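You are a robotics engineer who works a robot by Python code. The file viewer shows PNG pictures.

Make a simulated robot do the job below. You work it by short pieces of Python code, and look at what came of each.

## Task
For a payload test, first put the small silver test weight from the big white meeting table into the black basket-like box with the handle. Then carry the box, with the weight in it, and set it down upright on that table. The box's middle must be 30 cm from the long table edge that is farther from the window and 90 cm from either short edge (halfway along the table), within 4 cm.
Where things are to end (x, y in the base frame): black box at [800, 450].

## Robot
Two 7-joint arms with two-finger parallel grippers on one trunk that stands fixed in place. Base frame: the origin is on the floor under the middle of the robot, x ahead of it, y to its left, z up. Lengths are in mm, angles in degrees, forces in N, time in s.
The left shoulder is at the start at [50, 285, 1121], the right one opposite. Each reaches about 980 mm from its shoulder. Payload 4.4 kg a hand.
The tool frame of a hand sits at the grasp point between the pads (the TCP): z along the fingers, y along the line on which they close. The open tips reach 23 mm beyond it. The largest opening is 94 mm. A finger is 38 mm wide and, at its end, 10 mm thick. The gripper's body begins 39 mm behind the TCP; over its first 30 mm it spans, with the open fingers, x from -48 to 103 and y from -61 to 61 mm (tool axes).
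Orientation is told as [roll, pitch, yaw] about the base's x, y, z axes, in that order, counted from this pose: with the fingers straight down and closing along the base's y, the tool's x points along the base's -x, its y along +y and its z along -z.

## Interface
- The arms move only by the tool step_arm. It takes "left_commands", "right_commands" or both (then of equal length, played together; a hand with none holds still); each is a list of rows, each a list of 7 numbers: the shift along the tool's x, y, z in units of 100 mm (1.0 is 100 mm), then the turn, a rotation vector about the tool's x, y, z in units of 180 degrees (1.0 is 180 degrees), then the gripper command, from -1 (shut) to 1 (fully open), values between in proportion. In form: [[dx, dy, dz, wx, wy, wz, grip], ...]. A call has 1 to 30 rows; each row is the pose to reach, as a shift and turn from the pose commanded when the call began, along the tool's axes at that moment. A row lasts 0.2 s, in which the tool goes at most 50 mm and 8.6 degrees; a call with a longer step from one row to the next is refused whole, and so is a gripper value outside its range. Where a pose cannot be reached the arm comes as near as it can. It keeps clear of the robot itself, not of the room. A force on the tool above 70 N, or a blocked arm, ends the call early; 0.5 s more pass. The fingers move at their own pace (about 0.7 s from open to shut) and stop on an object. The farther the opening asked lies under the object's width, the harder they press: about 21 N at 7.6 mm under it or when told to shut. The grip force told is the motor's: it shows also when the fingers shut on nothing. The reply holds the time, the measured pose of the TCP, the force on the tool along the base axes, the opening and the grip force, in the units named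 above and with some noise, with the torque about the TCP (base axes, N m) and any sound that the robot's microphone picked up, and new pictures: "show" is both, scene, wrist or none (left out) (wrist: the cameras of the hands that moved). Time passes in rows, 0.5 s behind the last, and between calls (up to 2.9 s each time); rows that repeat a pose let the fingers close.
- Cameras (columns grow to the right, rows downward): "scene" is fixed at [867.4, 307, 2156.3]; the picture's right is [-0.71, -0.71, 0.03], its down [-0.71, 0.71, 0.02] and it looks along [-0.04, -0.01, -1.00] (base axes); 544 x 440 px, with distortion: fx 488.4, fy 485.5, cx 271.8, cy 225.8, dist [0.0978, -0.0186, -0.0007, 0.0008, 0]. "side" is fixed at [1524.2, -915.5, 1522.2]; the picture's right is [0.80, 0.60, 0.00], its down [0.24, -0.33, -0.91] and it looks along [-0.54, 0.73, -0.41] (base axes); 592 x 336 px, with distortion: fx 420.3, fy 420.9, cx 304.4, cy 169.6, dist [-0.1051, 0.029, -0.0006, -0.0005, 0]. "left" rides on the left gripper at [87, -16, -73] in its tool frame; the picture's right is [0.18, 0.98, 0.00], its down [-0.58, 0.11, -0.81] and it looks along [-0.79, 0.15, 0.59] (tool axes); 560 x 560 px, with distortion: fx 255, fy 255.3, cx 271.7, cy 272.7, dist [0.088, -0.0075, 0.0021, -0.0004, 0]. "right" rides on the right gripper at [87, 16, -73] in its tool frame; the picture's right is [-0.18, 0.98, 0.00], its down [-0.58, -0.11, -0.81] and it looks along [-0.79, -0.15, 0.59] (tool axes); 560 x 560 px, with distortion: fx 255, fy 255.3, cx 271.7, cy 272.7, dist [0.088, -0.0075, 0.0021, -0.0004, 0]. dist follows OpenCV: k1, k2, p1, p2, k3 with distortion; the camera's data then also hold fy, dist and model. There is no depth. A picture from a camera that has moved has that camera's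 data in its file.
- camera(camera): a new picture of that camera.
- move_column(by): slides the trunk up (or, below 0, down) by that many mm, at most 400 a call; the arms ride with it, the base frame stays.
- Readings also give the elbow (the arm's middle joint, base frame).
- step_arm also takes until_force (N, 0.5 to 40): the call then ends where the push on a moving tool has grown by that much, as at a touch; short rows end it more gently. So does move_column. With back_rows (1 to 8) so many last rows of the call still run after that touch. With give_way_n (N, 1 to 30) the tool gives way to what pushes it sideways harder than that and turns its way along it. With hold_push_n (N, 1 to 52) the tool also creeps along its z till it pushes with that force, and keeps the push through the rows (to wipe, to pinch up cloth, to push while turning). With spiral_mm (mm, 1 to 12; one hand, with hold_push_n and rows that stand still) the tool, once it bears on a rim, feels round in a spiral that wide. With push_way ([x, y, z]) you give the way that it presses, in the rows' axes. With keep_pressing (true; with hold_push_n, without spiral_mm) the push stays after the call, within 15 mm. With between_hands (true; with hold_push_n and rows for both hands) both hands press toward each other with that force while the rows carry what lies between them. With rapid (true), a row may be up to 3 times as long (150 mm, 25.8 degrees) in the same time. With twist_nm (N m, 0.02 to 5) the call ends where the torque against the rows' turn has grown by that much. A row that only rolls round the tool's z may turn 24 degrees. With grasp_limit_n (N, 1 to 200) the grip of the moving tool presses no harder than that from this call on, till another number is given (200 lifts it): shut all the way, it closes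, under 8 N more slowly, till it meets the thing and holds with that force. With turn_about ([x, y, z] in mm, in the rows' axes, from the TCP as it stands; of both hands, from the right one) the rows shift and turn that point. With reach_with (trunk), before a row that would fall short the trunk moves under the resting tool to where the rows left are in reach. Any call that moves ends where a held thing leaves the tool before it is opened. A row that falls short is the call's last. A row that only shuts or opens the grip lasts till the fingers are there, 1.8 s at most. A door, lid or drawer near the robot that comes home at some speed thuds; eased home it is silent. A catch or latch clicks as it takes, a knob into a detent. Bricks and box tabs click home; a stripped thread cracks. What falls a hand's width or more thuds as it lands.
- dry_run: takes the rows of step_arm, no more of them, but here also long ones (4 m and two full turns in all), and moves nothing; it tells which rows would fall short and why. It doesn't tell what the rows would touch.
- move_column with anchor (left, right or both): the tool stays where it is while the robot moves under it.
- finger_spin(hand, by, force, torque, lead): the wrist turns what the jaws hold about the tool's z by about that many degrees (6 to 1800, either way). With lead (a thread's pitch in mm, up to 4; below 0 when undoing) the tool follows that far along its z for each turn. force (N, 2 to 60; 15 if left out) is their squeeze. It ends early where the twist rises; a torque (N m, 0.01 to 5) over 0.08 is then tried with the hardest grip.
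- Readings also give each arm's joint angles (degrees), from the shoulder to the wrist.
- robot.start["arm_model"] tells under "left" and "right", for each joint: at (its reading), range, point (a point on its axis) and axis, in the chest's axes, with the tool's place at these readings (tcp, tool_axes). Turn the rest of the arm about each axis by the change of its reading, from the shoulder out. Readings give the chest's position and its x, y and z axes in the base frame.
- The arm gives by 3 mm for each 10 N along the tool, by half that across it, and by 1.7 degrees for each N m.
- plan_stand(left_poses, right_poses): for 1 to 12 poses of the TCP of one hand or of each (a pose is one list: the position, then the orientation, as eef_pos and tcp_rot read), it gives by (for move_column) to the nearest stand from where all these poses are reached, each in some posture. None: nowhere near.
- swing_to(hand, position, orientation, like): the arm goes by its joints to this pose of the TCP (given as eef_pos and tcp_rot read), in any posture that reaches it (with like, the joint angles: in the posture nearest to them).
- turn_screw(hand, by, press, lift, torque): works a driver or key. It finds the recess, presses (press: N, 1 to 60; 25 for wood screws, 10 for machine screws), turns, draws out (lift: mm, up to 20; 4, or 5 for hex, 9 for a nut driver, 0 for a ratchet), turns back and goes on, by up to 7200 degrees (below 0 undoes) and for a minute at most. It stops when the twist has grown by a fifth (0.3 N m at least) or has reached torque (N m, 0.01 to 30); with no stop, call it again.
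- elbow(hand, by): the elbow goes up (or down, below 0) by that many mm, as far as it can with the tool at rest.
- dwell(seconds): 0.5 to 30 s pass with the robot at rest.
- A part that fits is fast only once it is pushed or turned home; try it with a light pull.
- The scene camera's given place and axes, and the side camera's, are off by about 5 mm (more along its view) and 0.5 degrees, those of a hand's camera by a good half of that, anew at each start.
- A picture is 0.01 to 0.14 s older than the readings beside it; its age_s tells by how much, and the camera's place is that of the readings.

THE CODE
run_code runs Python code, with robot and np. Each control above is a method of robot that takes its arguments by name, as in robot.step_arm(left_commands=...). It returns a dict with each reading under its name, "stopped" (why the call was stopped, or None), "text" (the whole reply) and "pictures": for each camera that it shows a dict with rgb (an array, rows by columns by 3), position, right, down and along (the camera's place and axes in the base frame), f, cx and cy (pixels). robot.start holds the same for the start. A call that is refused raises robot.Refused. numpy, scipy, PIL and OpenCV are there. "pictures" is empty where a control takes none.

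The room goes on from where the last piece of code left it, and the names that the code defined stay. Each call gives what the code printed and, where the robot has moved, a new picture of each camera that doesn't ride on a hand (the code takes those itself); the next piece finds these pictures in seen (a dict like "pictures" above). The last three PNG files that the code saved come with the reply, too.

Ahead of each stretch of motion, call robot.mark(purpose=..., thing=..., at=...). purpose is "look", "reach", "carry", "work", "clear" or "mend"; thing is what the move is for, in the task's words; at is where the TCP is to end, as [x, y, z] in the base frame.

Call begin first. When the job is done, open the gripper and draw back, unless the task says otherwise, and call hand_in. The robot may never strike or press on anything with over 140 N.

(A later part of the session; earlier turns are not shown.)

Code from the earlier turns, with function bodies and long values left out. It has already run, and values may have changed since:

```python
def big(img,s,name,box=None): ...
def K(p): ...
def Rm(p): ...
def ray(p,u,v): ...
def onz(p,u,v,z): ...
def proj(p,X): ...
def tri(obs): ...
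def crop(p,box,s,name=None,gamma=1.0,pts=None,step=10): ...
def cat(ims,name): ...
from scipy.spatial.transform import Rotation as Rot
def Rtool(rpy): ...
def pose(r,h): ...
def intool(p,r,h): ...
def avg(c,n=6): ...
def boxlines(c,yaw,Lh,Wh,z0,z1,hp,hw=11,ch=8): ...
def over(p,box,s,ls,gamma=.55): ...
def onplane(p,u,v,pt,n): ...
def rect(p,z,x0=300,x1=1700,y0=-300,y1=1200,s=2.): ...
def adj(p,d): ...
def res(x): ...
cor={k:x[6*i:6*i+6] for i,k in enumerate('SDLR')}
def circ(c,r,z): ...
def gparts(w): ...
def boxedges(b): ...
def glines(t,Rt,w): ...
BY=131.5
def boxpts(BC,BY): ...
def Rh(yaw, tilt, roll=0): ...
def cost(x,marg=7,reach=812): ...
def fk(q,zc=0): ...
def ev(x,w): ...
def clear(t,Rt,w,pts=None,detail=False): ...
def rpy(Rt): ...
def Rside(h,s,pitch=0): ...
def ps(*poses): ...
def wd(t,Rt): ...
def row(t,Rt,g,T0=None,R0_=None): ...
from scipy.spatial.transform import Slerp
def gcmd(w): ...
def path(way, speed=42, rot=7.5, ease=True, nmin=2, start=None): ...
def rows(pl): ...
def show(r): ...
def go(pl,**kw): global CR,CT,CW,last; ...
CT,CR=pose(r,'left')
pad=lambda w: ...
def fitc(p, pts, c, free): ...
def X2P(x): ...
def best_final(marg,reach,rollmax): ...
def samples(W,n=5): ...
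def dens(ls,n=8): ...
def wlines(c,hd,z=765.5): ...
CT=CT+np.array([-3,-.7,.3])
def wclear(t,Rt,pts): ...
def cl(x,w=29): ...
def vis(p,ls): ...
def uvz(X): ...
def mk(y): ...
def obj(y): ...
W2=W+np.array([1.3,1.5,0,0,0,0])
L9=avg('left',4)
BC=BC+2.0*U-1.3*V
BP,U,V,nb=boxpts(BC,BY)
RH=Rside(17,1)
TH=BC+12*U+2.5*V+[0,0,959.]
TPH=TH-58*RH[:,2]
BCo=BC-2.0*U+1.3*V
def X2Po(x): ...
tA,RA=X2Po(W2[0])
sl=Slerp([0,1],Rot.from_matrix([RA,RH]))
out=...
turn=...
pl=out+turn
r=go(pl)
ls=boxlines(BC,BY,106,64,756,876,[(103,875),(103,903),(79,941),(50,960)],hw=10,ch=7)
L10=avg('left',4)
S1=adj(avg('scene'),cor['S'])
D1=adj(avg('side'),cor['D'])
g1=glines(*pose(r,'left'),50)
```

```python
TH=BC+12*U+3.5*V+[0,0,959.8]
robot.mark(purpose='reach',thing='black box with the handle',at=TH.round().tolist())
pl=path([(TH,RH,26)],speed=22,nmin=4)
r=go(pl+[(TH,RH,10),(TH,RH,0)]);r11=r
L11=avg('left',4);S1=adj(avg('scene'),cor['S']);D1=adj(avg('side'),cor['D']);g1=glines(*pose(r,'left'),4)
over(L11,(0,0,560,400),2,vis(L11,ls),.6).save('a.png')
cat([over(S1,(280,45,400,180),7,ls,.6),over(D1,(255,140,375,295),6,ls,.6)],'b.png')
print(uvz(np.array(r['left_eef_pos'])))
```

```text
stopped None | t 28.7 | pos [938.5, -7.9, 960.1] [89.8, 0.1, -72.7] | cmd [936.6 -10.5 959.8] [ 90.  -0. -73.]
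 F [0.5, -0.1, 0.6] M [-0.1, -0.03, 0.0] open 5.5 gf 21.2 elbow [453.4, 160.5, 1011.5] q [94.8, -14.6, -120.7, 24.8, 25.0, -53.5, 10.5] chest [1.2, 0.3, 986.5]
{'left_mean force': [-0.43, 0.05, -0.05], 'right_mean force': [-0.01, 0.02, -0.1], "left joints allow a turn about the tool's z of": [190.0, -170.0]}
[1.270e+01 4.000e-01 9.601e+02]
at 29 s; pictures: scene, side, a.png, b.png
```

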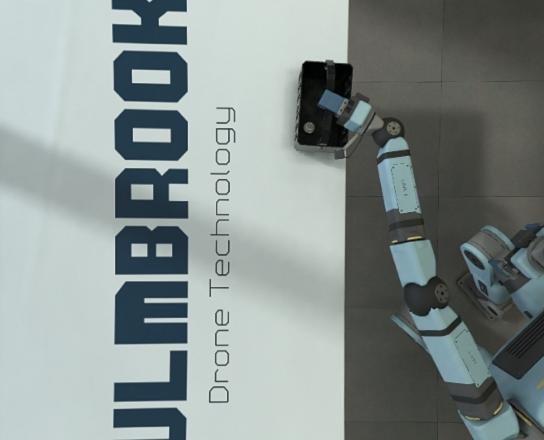

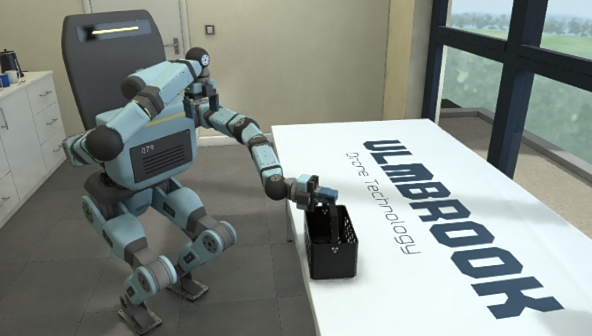

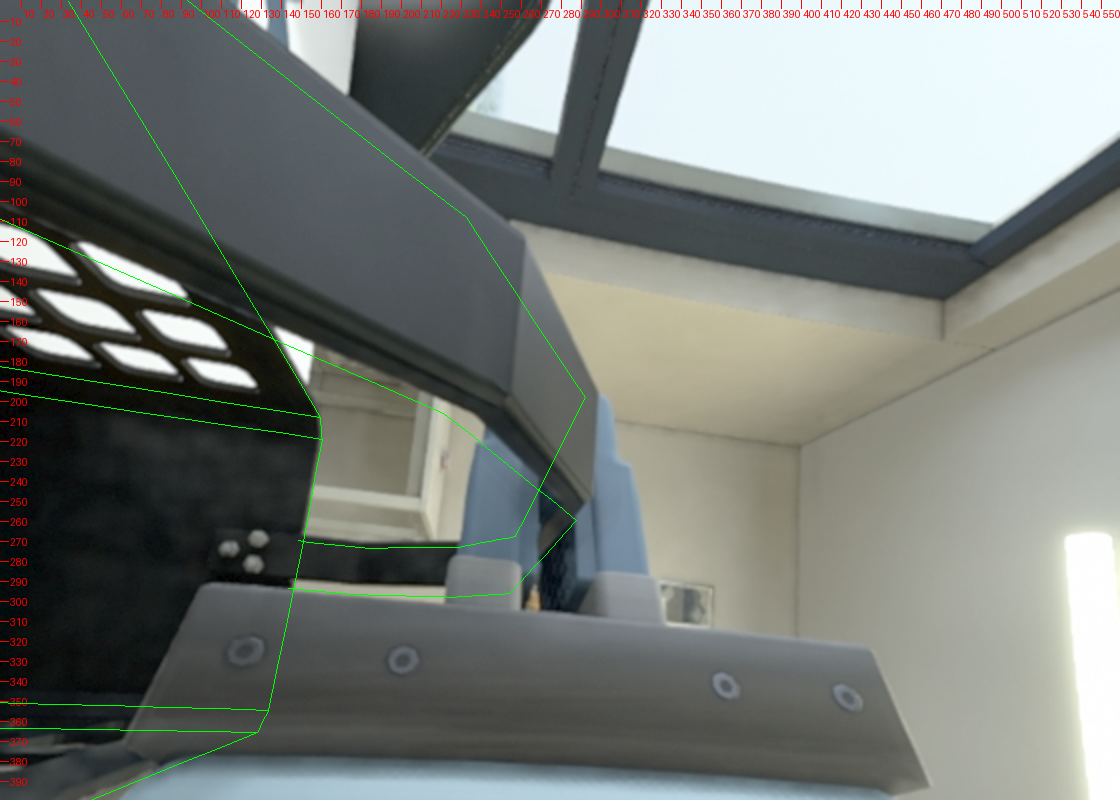

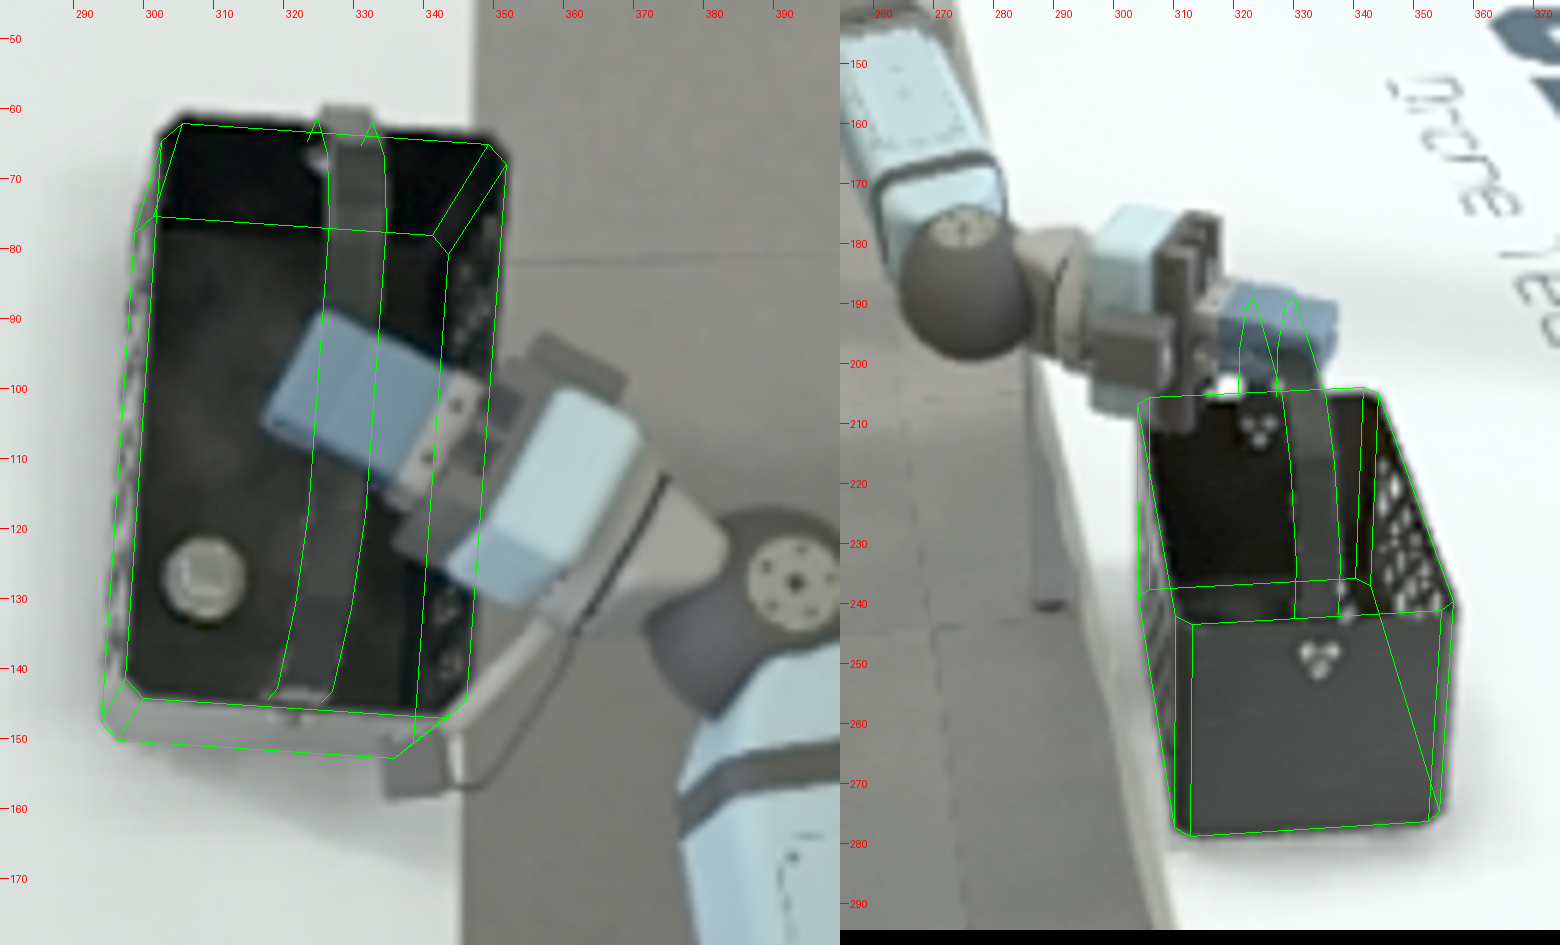

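```python
Rz=Rot.from_euler('z',3.4,degrees=True).as_matrix()
RT=Rz@RH;TT=np.array([800,450,0.])+Rz@(TH-BC+np.array([0,0,0]))
print(TT)
robot.mark(purpose='carry',thing='black box with the weight in it',at=TT.round().tolist())
Rm1=Rot.from_euler('z',1.7,degrees=True).as_matrix()@RH
lift=[(TH+[0,0,5],RH,0),(TH+[-.5,1.5,16],RH,0),(TH+[-2,8,29],RH,0)]
pl=lift+path([(TH+[-10,36,40],RH,0),((TH+TT)/2+[0,0,45],Rm1,0),(TT+[9,-30,36],RT,0),(TT+[0,0,14],RT,0)],speed=30,start=lift[-1])
print(len(pl),robot.dry_run(left_commands=rows(pl))['text'])
r=go(pl);r12=r
L12=avg('left',4);S1=adj(avg('scene'),cor['S']);D1=adj(avg('side'),cor['D'])
lsT=lambda dz:boxlines((800,450),134.9,106,64,756+dz,876+dz,[(103,875+dz),(103,903+dz),(79,941+dz),(50,960+dz)],hw=10,ch=7)
over(L12,(0,0,560,400),2,vis(L12,lsT(14)),.6).save('a.png')
cat([over(S1,(190,200,310,335),7,lsT(14),.6),over(D1,(305,100,405,215),8,lsT(14),.6)],'b.png')
```

```text
[789.05035172 456.02952756 959.8       ]
22 every row is in reach
stopped None | t 33.4 | pos [788.4, 457.9, 975.2] [90.0, 0.1, -69.5] | cmd [789.1 456.  973.8] [ 90.   -0.  -69.6]
 F [0.1, 0.8, -4.2] M [-0.07, 0.02, 0.0] open 5.5 gf 21.1 elbow [309.0, 603.7, 1078.6] q [110.7, 52.1, -122.0, 92.0, 1.9, -56.7, 18.5] chest [0.2, -0.4, 992.5]
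{"left joints allow a turn about the tool's z of": [200.0, -300.0]}
at 33 s; pictures: scene, side, a.png, b.png
```

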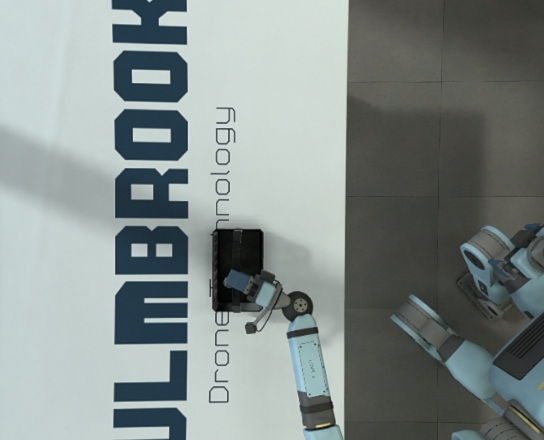

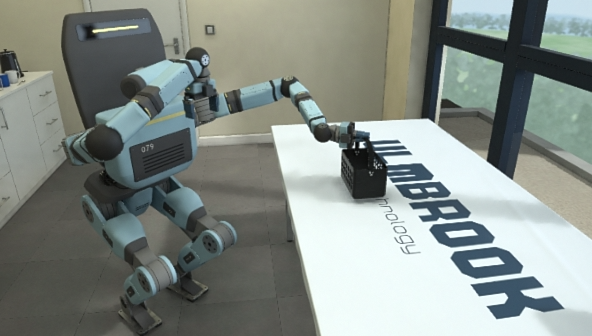

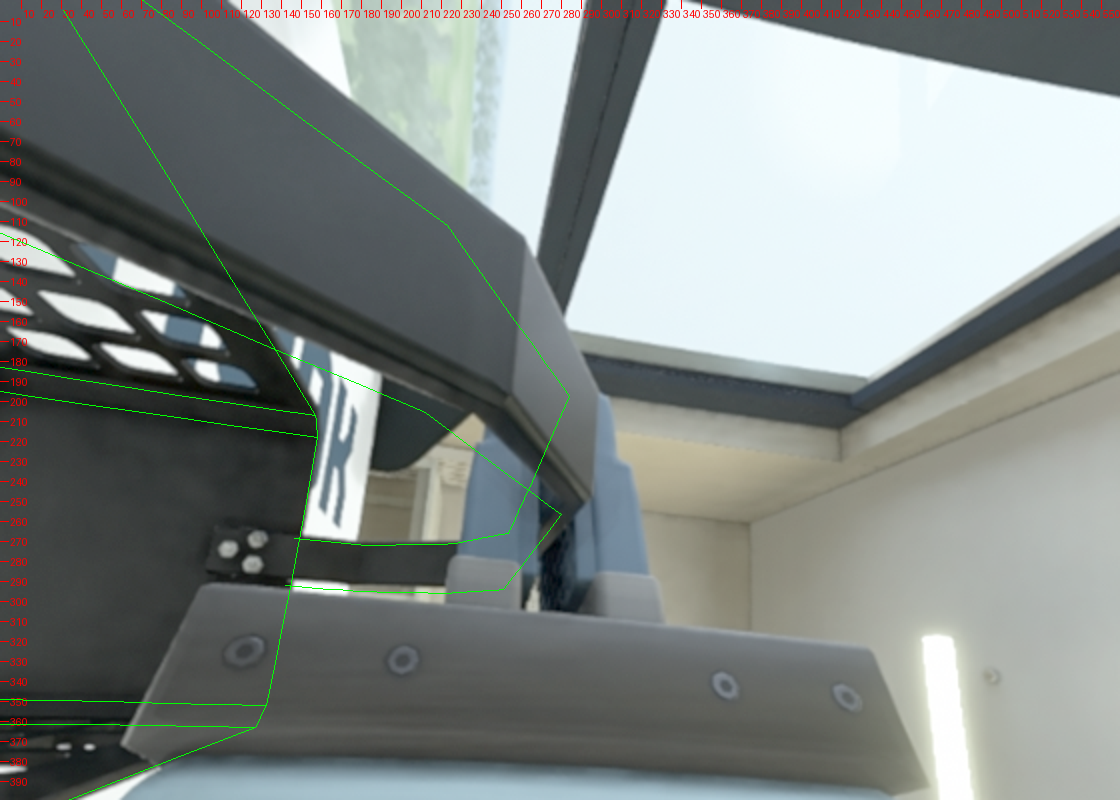

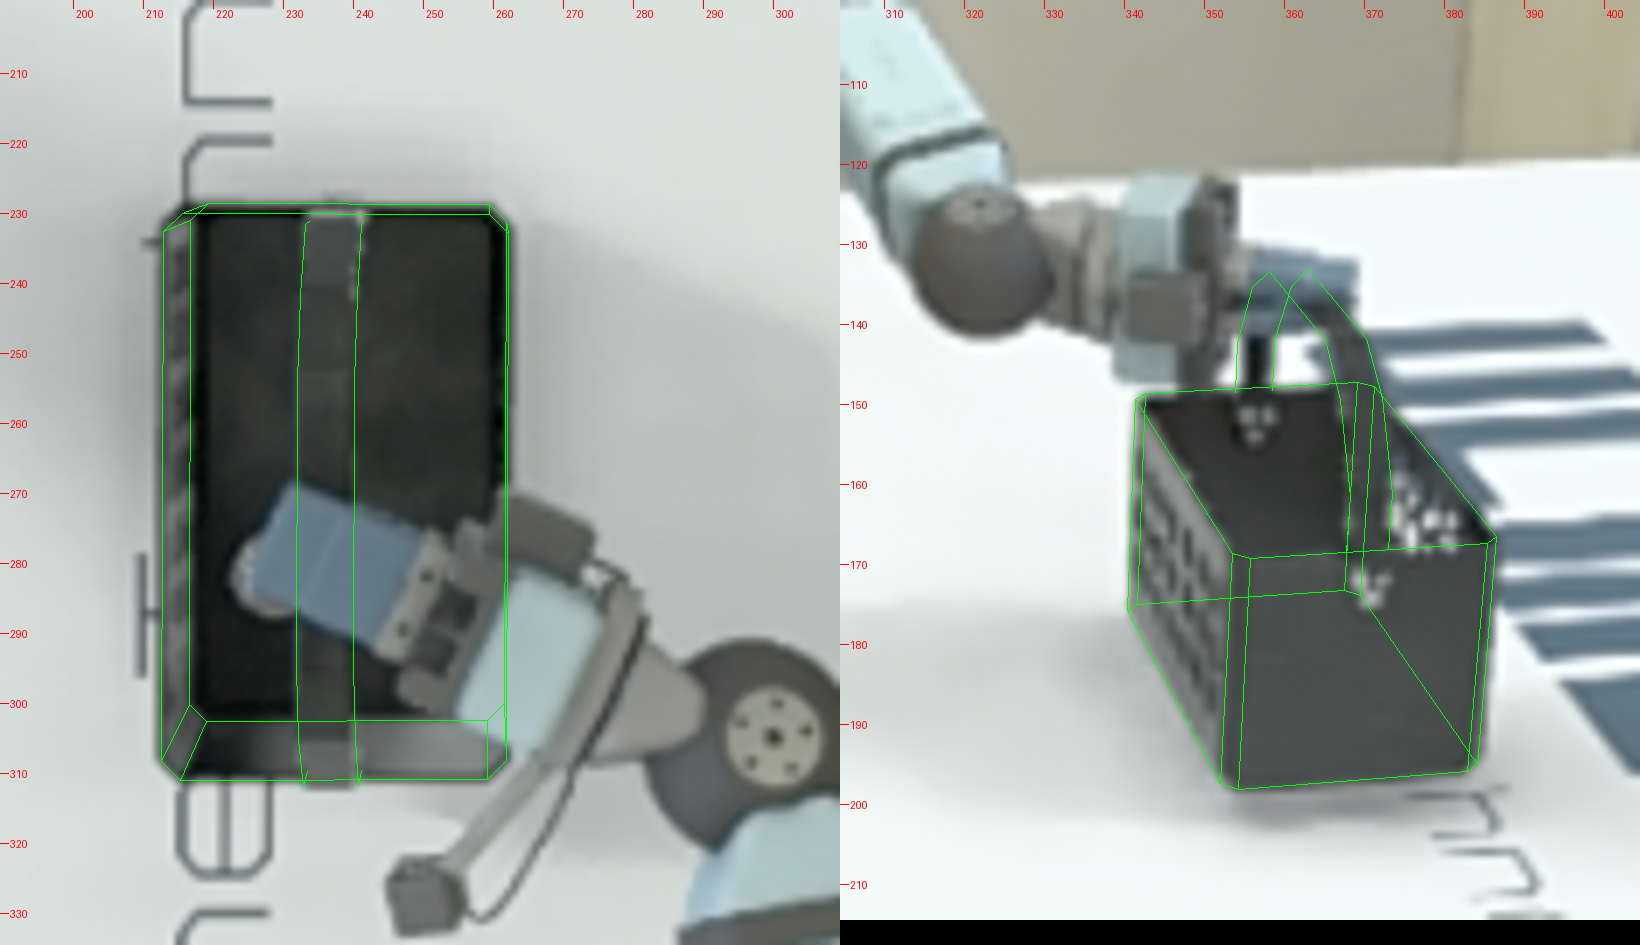

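```python
robot.mark(purpose='carry',thing='black box with the weight in it',at=TT.round().tolist())
pl=[(TT+[0,0,dz],RT,0) for dz in (9.5,5.5,2.5,.5,-1,-2.2)]
r=go(pl,until_force=3.5)
```

```text
stopped None | t 34.9 | pos [788.9, 457.2, 960.6] [90.1, 0.0, -69.5] | cmd [789.1 456.  957.6] [ 90.    0.  -69.6]
 F [0.4, 0.6, -2.4] M [-0.03, 0.05, -0.01] open 5.5 gf 20.5 elbow [310.2, 604.5, 1077.8] q [109.7, 51.6, -122.9, 91.9, 0.5, -57.2, 20.6] chest [0.0, -0.6, 992.8]
{"left joints allow a turn about the tool's z of": [210.0, -300.0]}
at 35 s; pictures: scene, side
```

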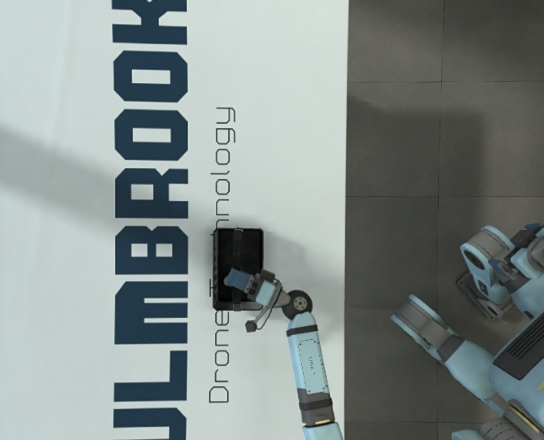

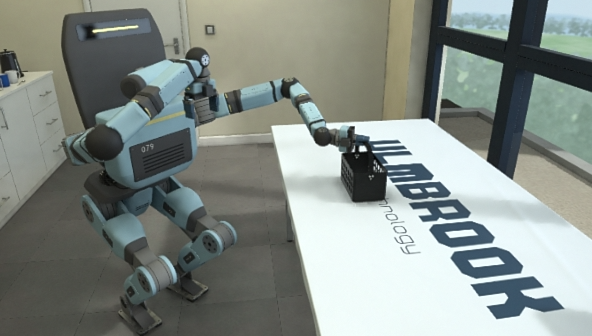

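```python
Tb=TT+[0,0,-3.2];zt=RT[:,2]
Tend=Tb-150*zt+[0,0,60]
robot.mark(purpose='clear',thing='black box',at=Tend.round().tolist())
first=[(Tb,RT,0),(Tb,RT,40)]
pl=first+path([(Tb-60*zt,RT,56),(Tend,RT,94)],speed=32,start=first[-1])
print(len(pl),robot.dry_run(left_commands=rows(pl))['text'])
r=go(pl)
L13=avg('left',4);S1=adj(avg('scene'),cor['S']);D1=adj(avg('side'),cor['D'])
cat([over(S1,(190,200,310,335),7,lsT(0),.6),over(D1,(305,100,405,215),8,lsT(0),.6)],'b.png')
rim=[(216.5,229.5),(259.5,229.5),(259.5,310),(214.5,310)]
print(r['text'][-200:])
```

```text
10 every row is in reach
stopped None | t 37.6 | pos [646.7, 403.4, 1018.9] [89.8, 0.2, -69.4] | cmd [ 648.5  403.7 1016.6] [ 90.   -0.  -69.6]
 F [-0.4, -0.5, 0.4] M [-0.01, 0.0, 0.02] open 93.8 gf 0.1 elbow [242.2, 647.0, 1088.1] q [120.0, 61.8, -121.9, 119.0, 6.6, -73.5, 11.1] chest [0.9, 1.2, 993.4]
{"left joints allow a turn about the tool's z of": [190.0, -180.0]}
llow a turn about the tool's z of: [190.0, -180.0]
trunk travel left (down, up): [-70.0, 494.0]
chest position: [0.9, 1.2, 993.4]
chest axes: [[1.0, 0.0, 0.0], [0.0, 1.0, 0.0001], [0.0, -0.0001, 1.0]]
at 38 s; pictures: scene, side, b.png
```

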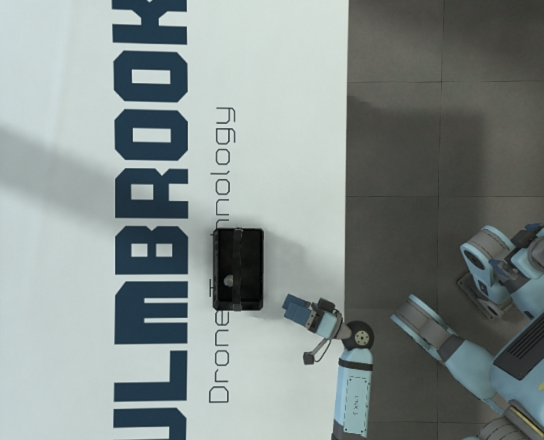

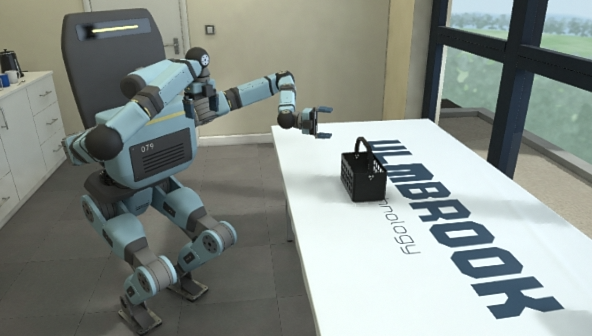

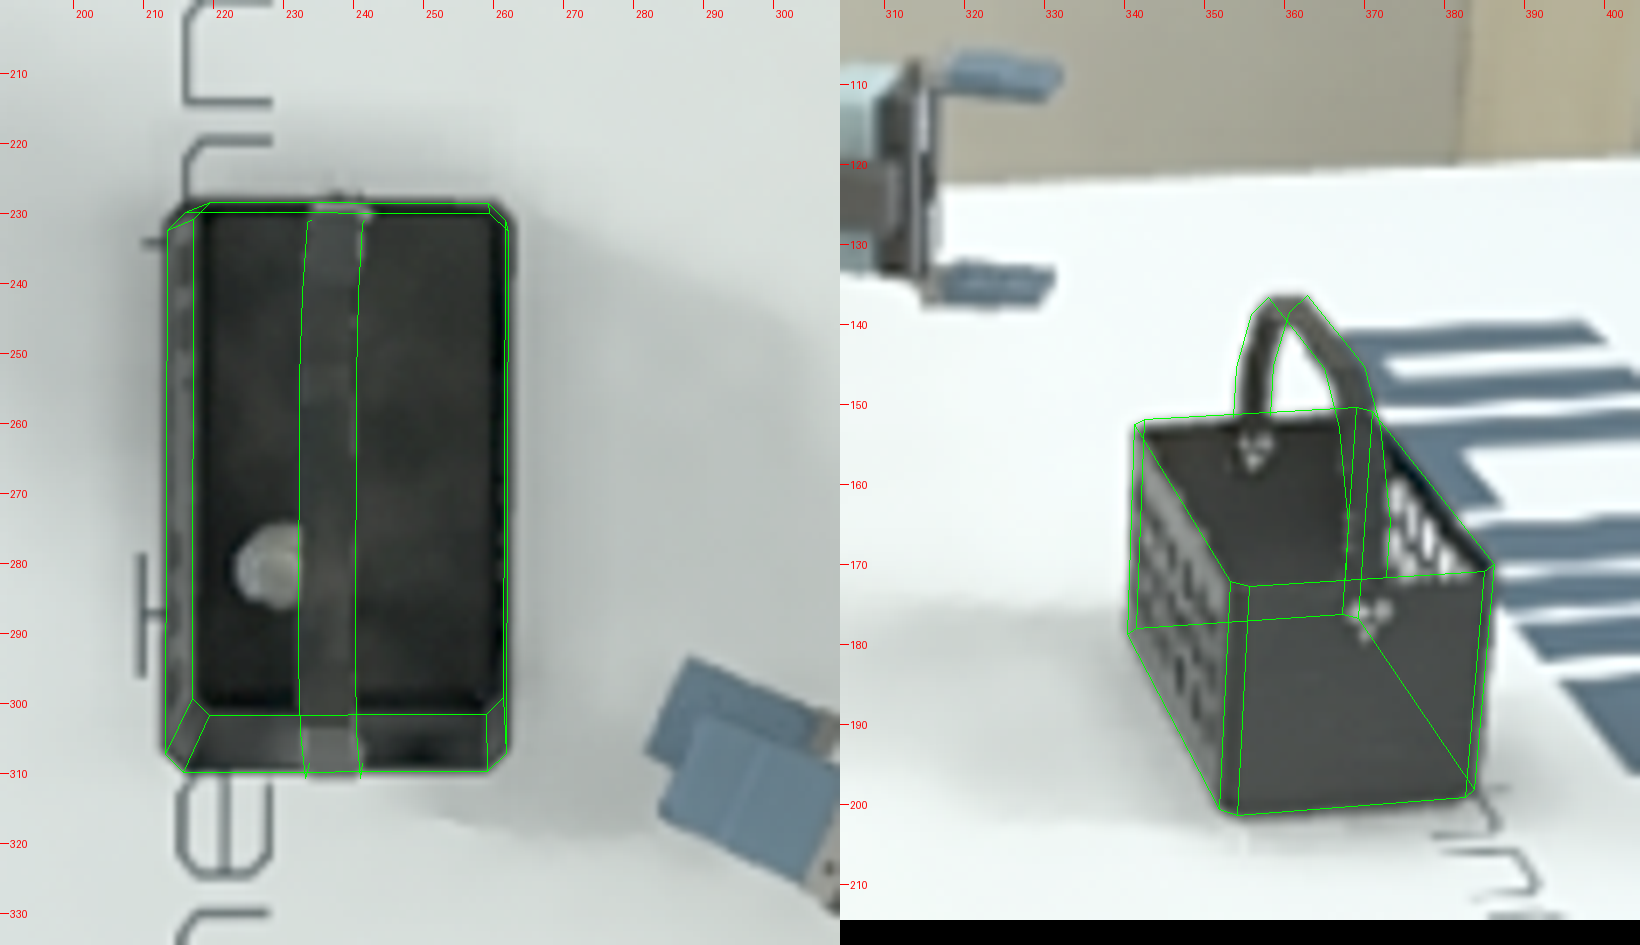

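Request:
hand_in()

```text
Handed in.
```

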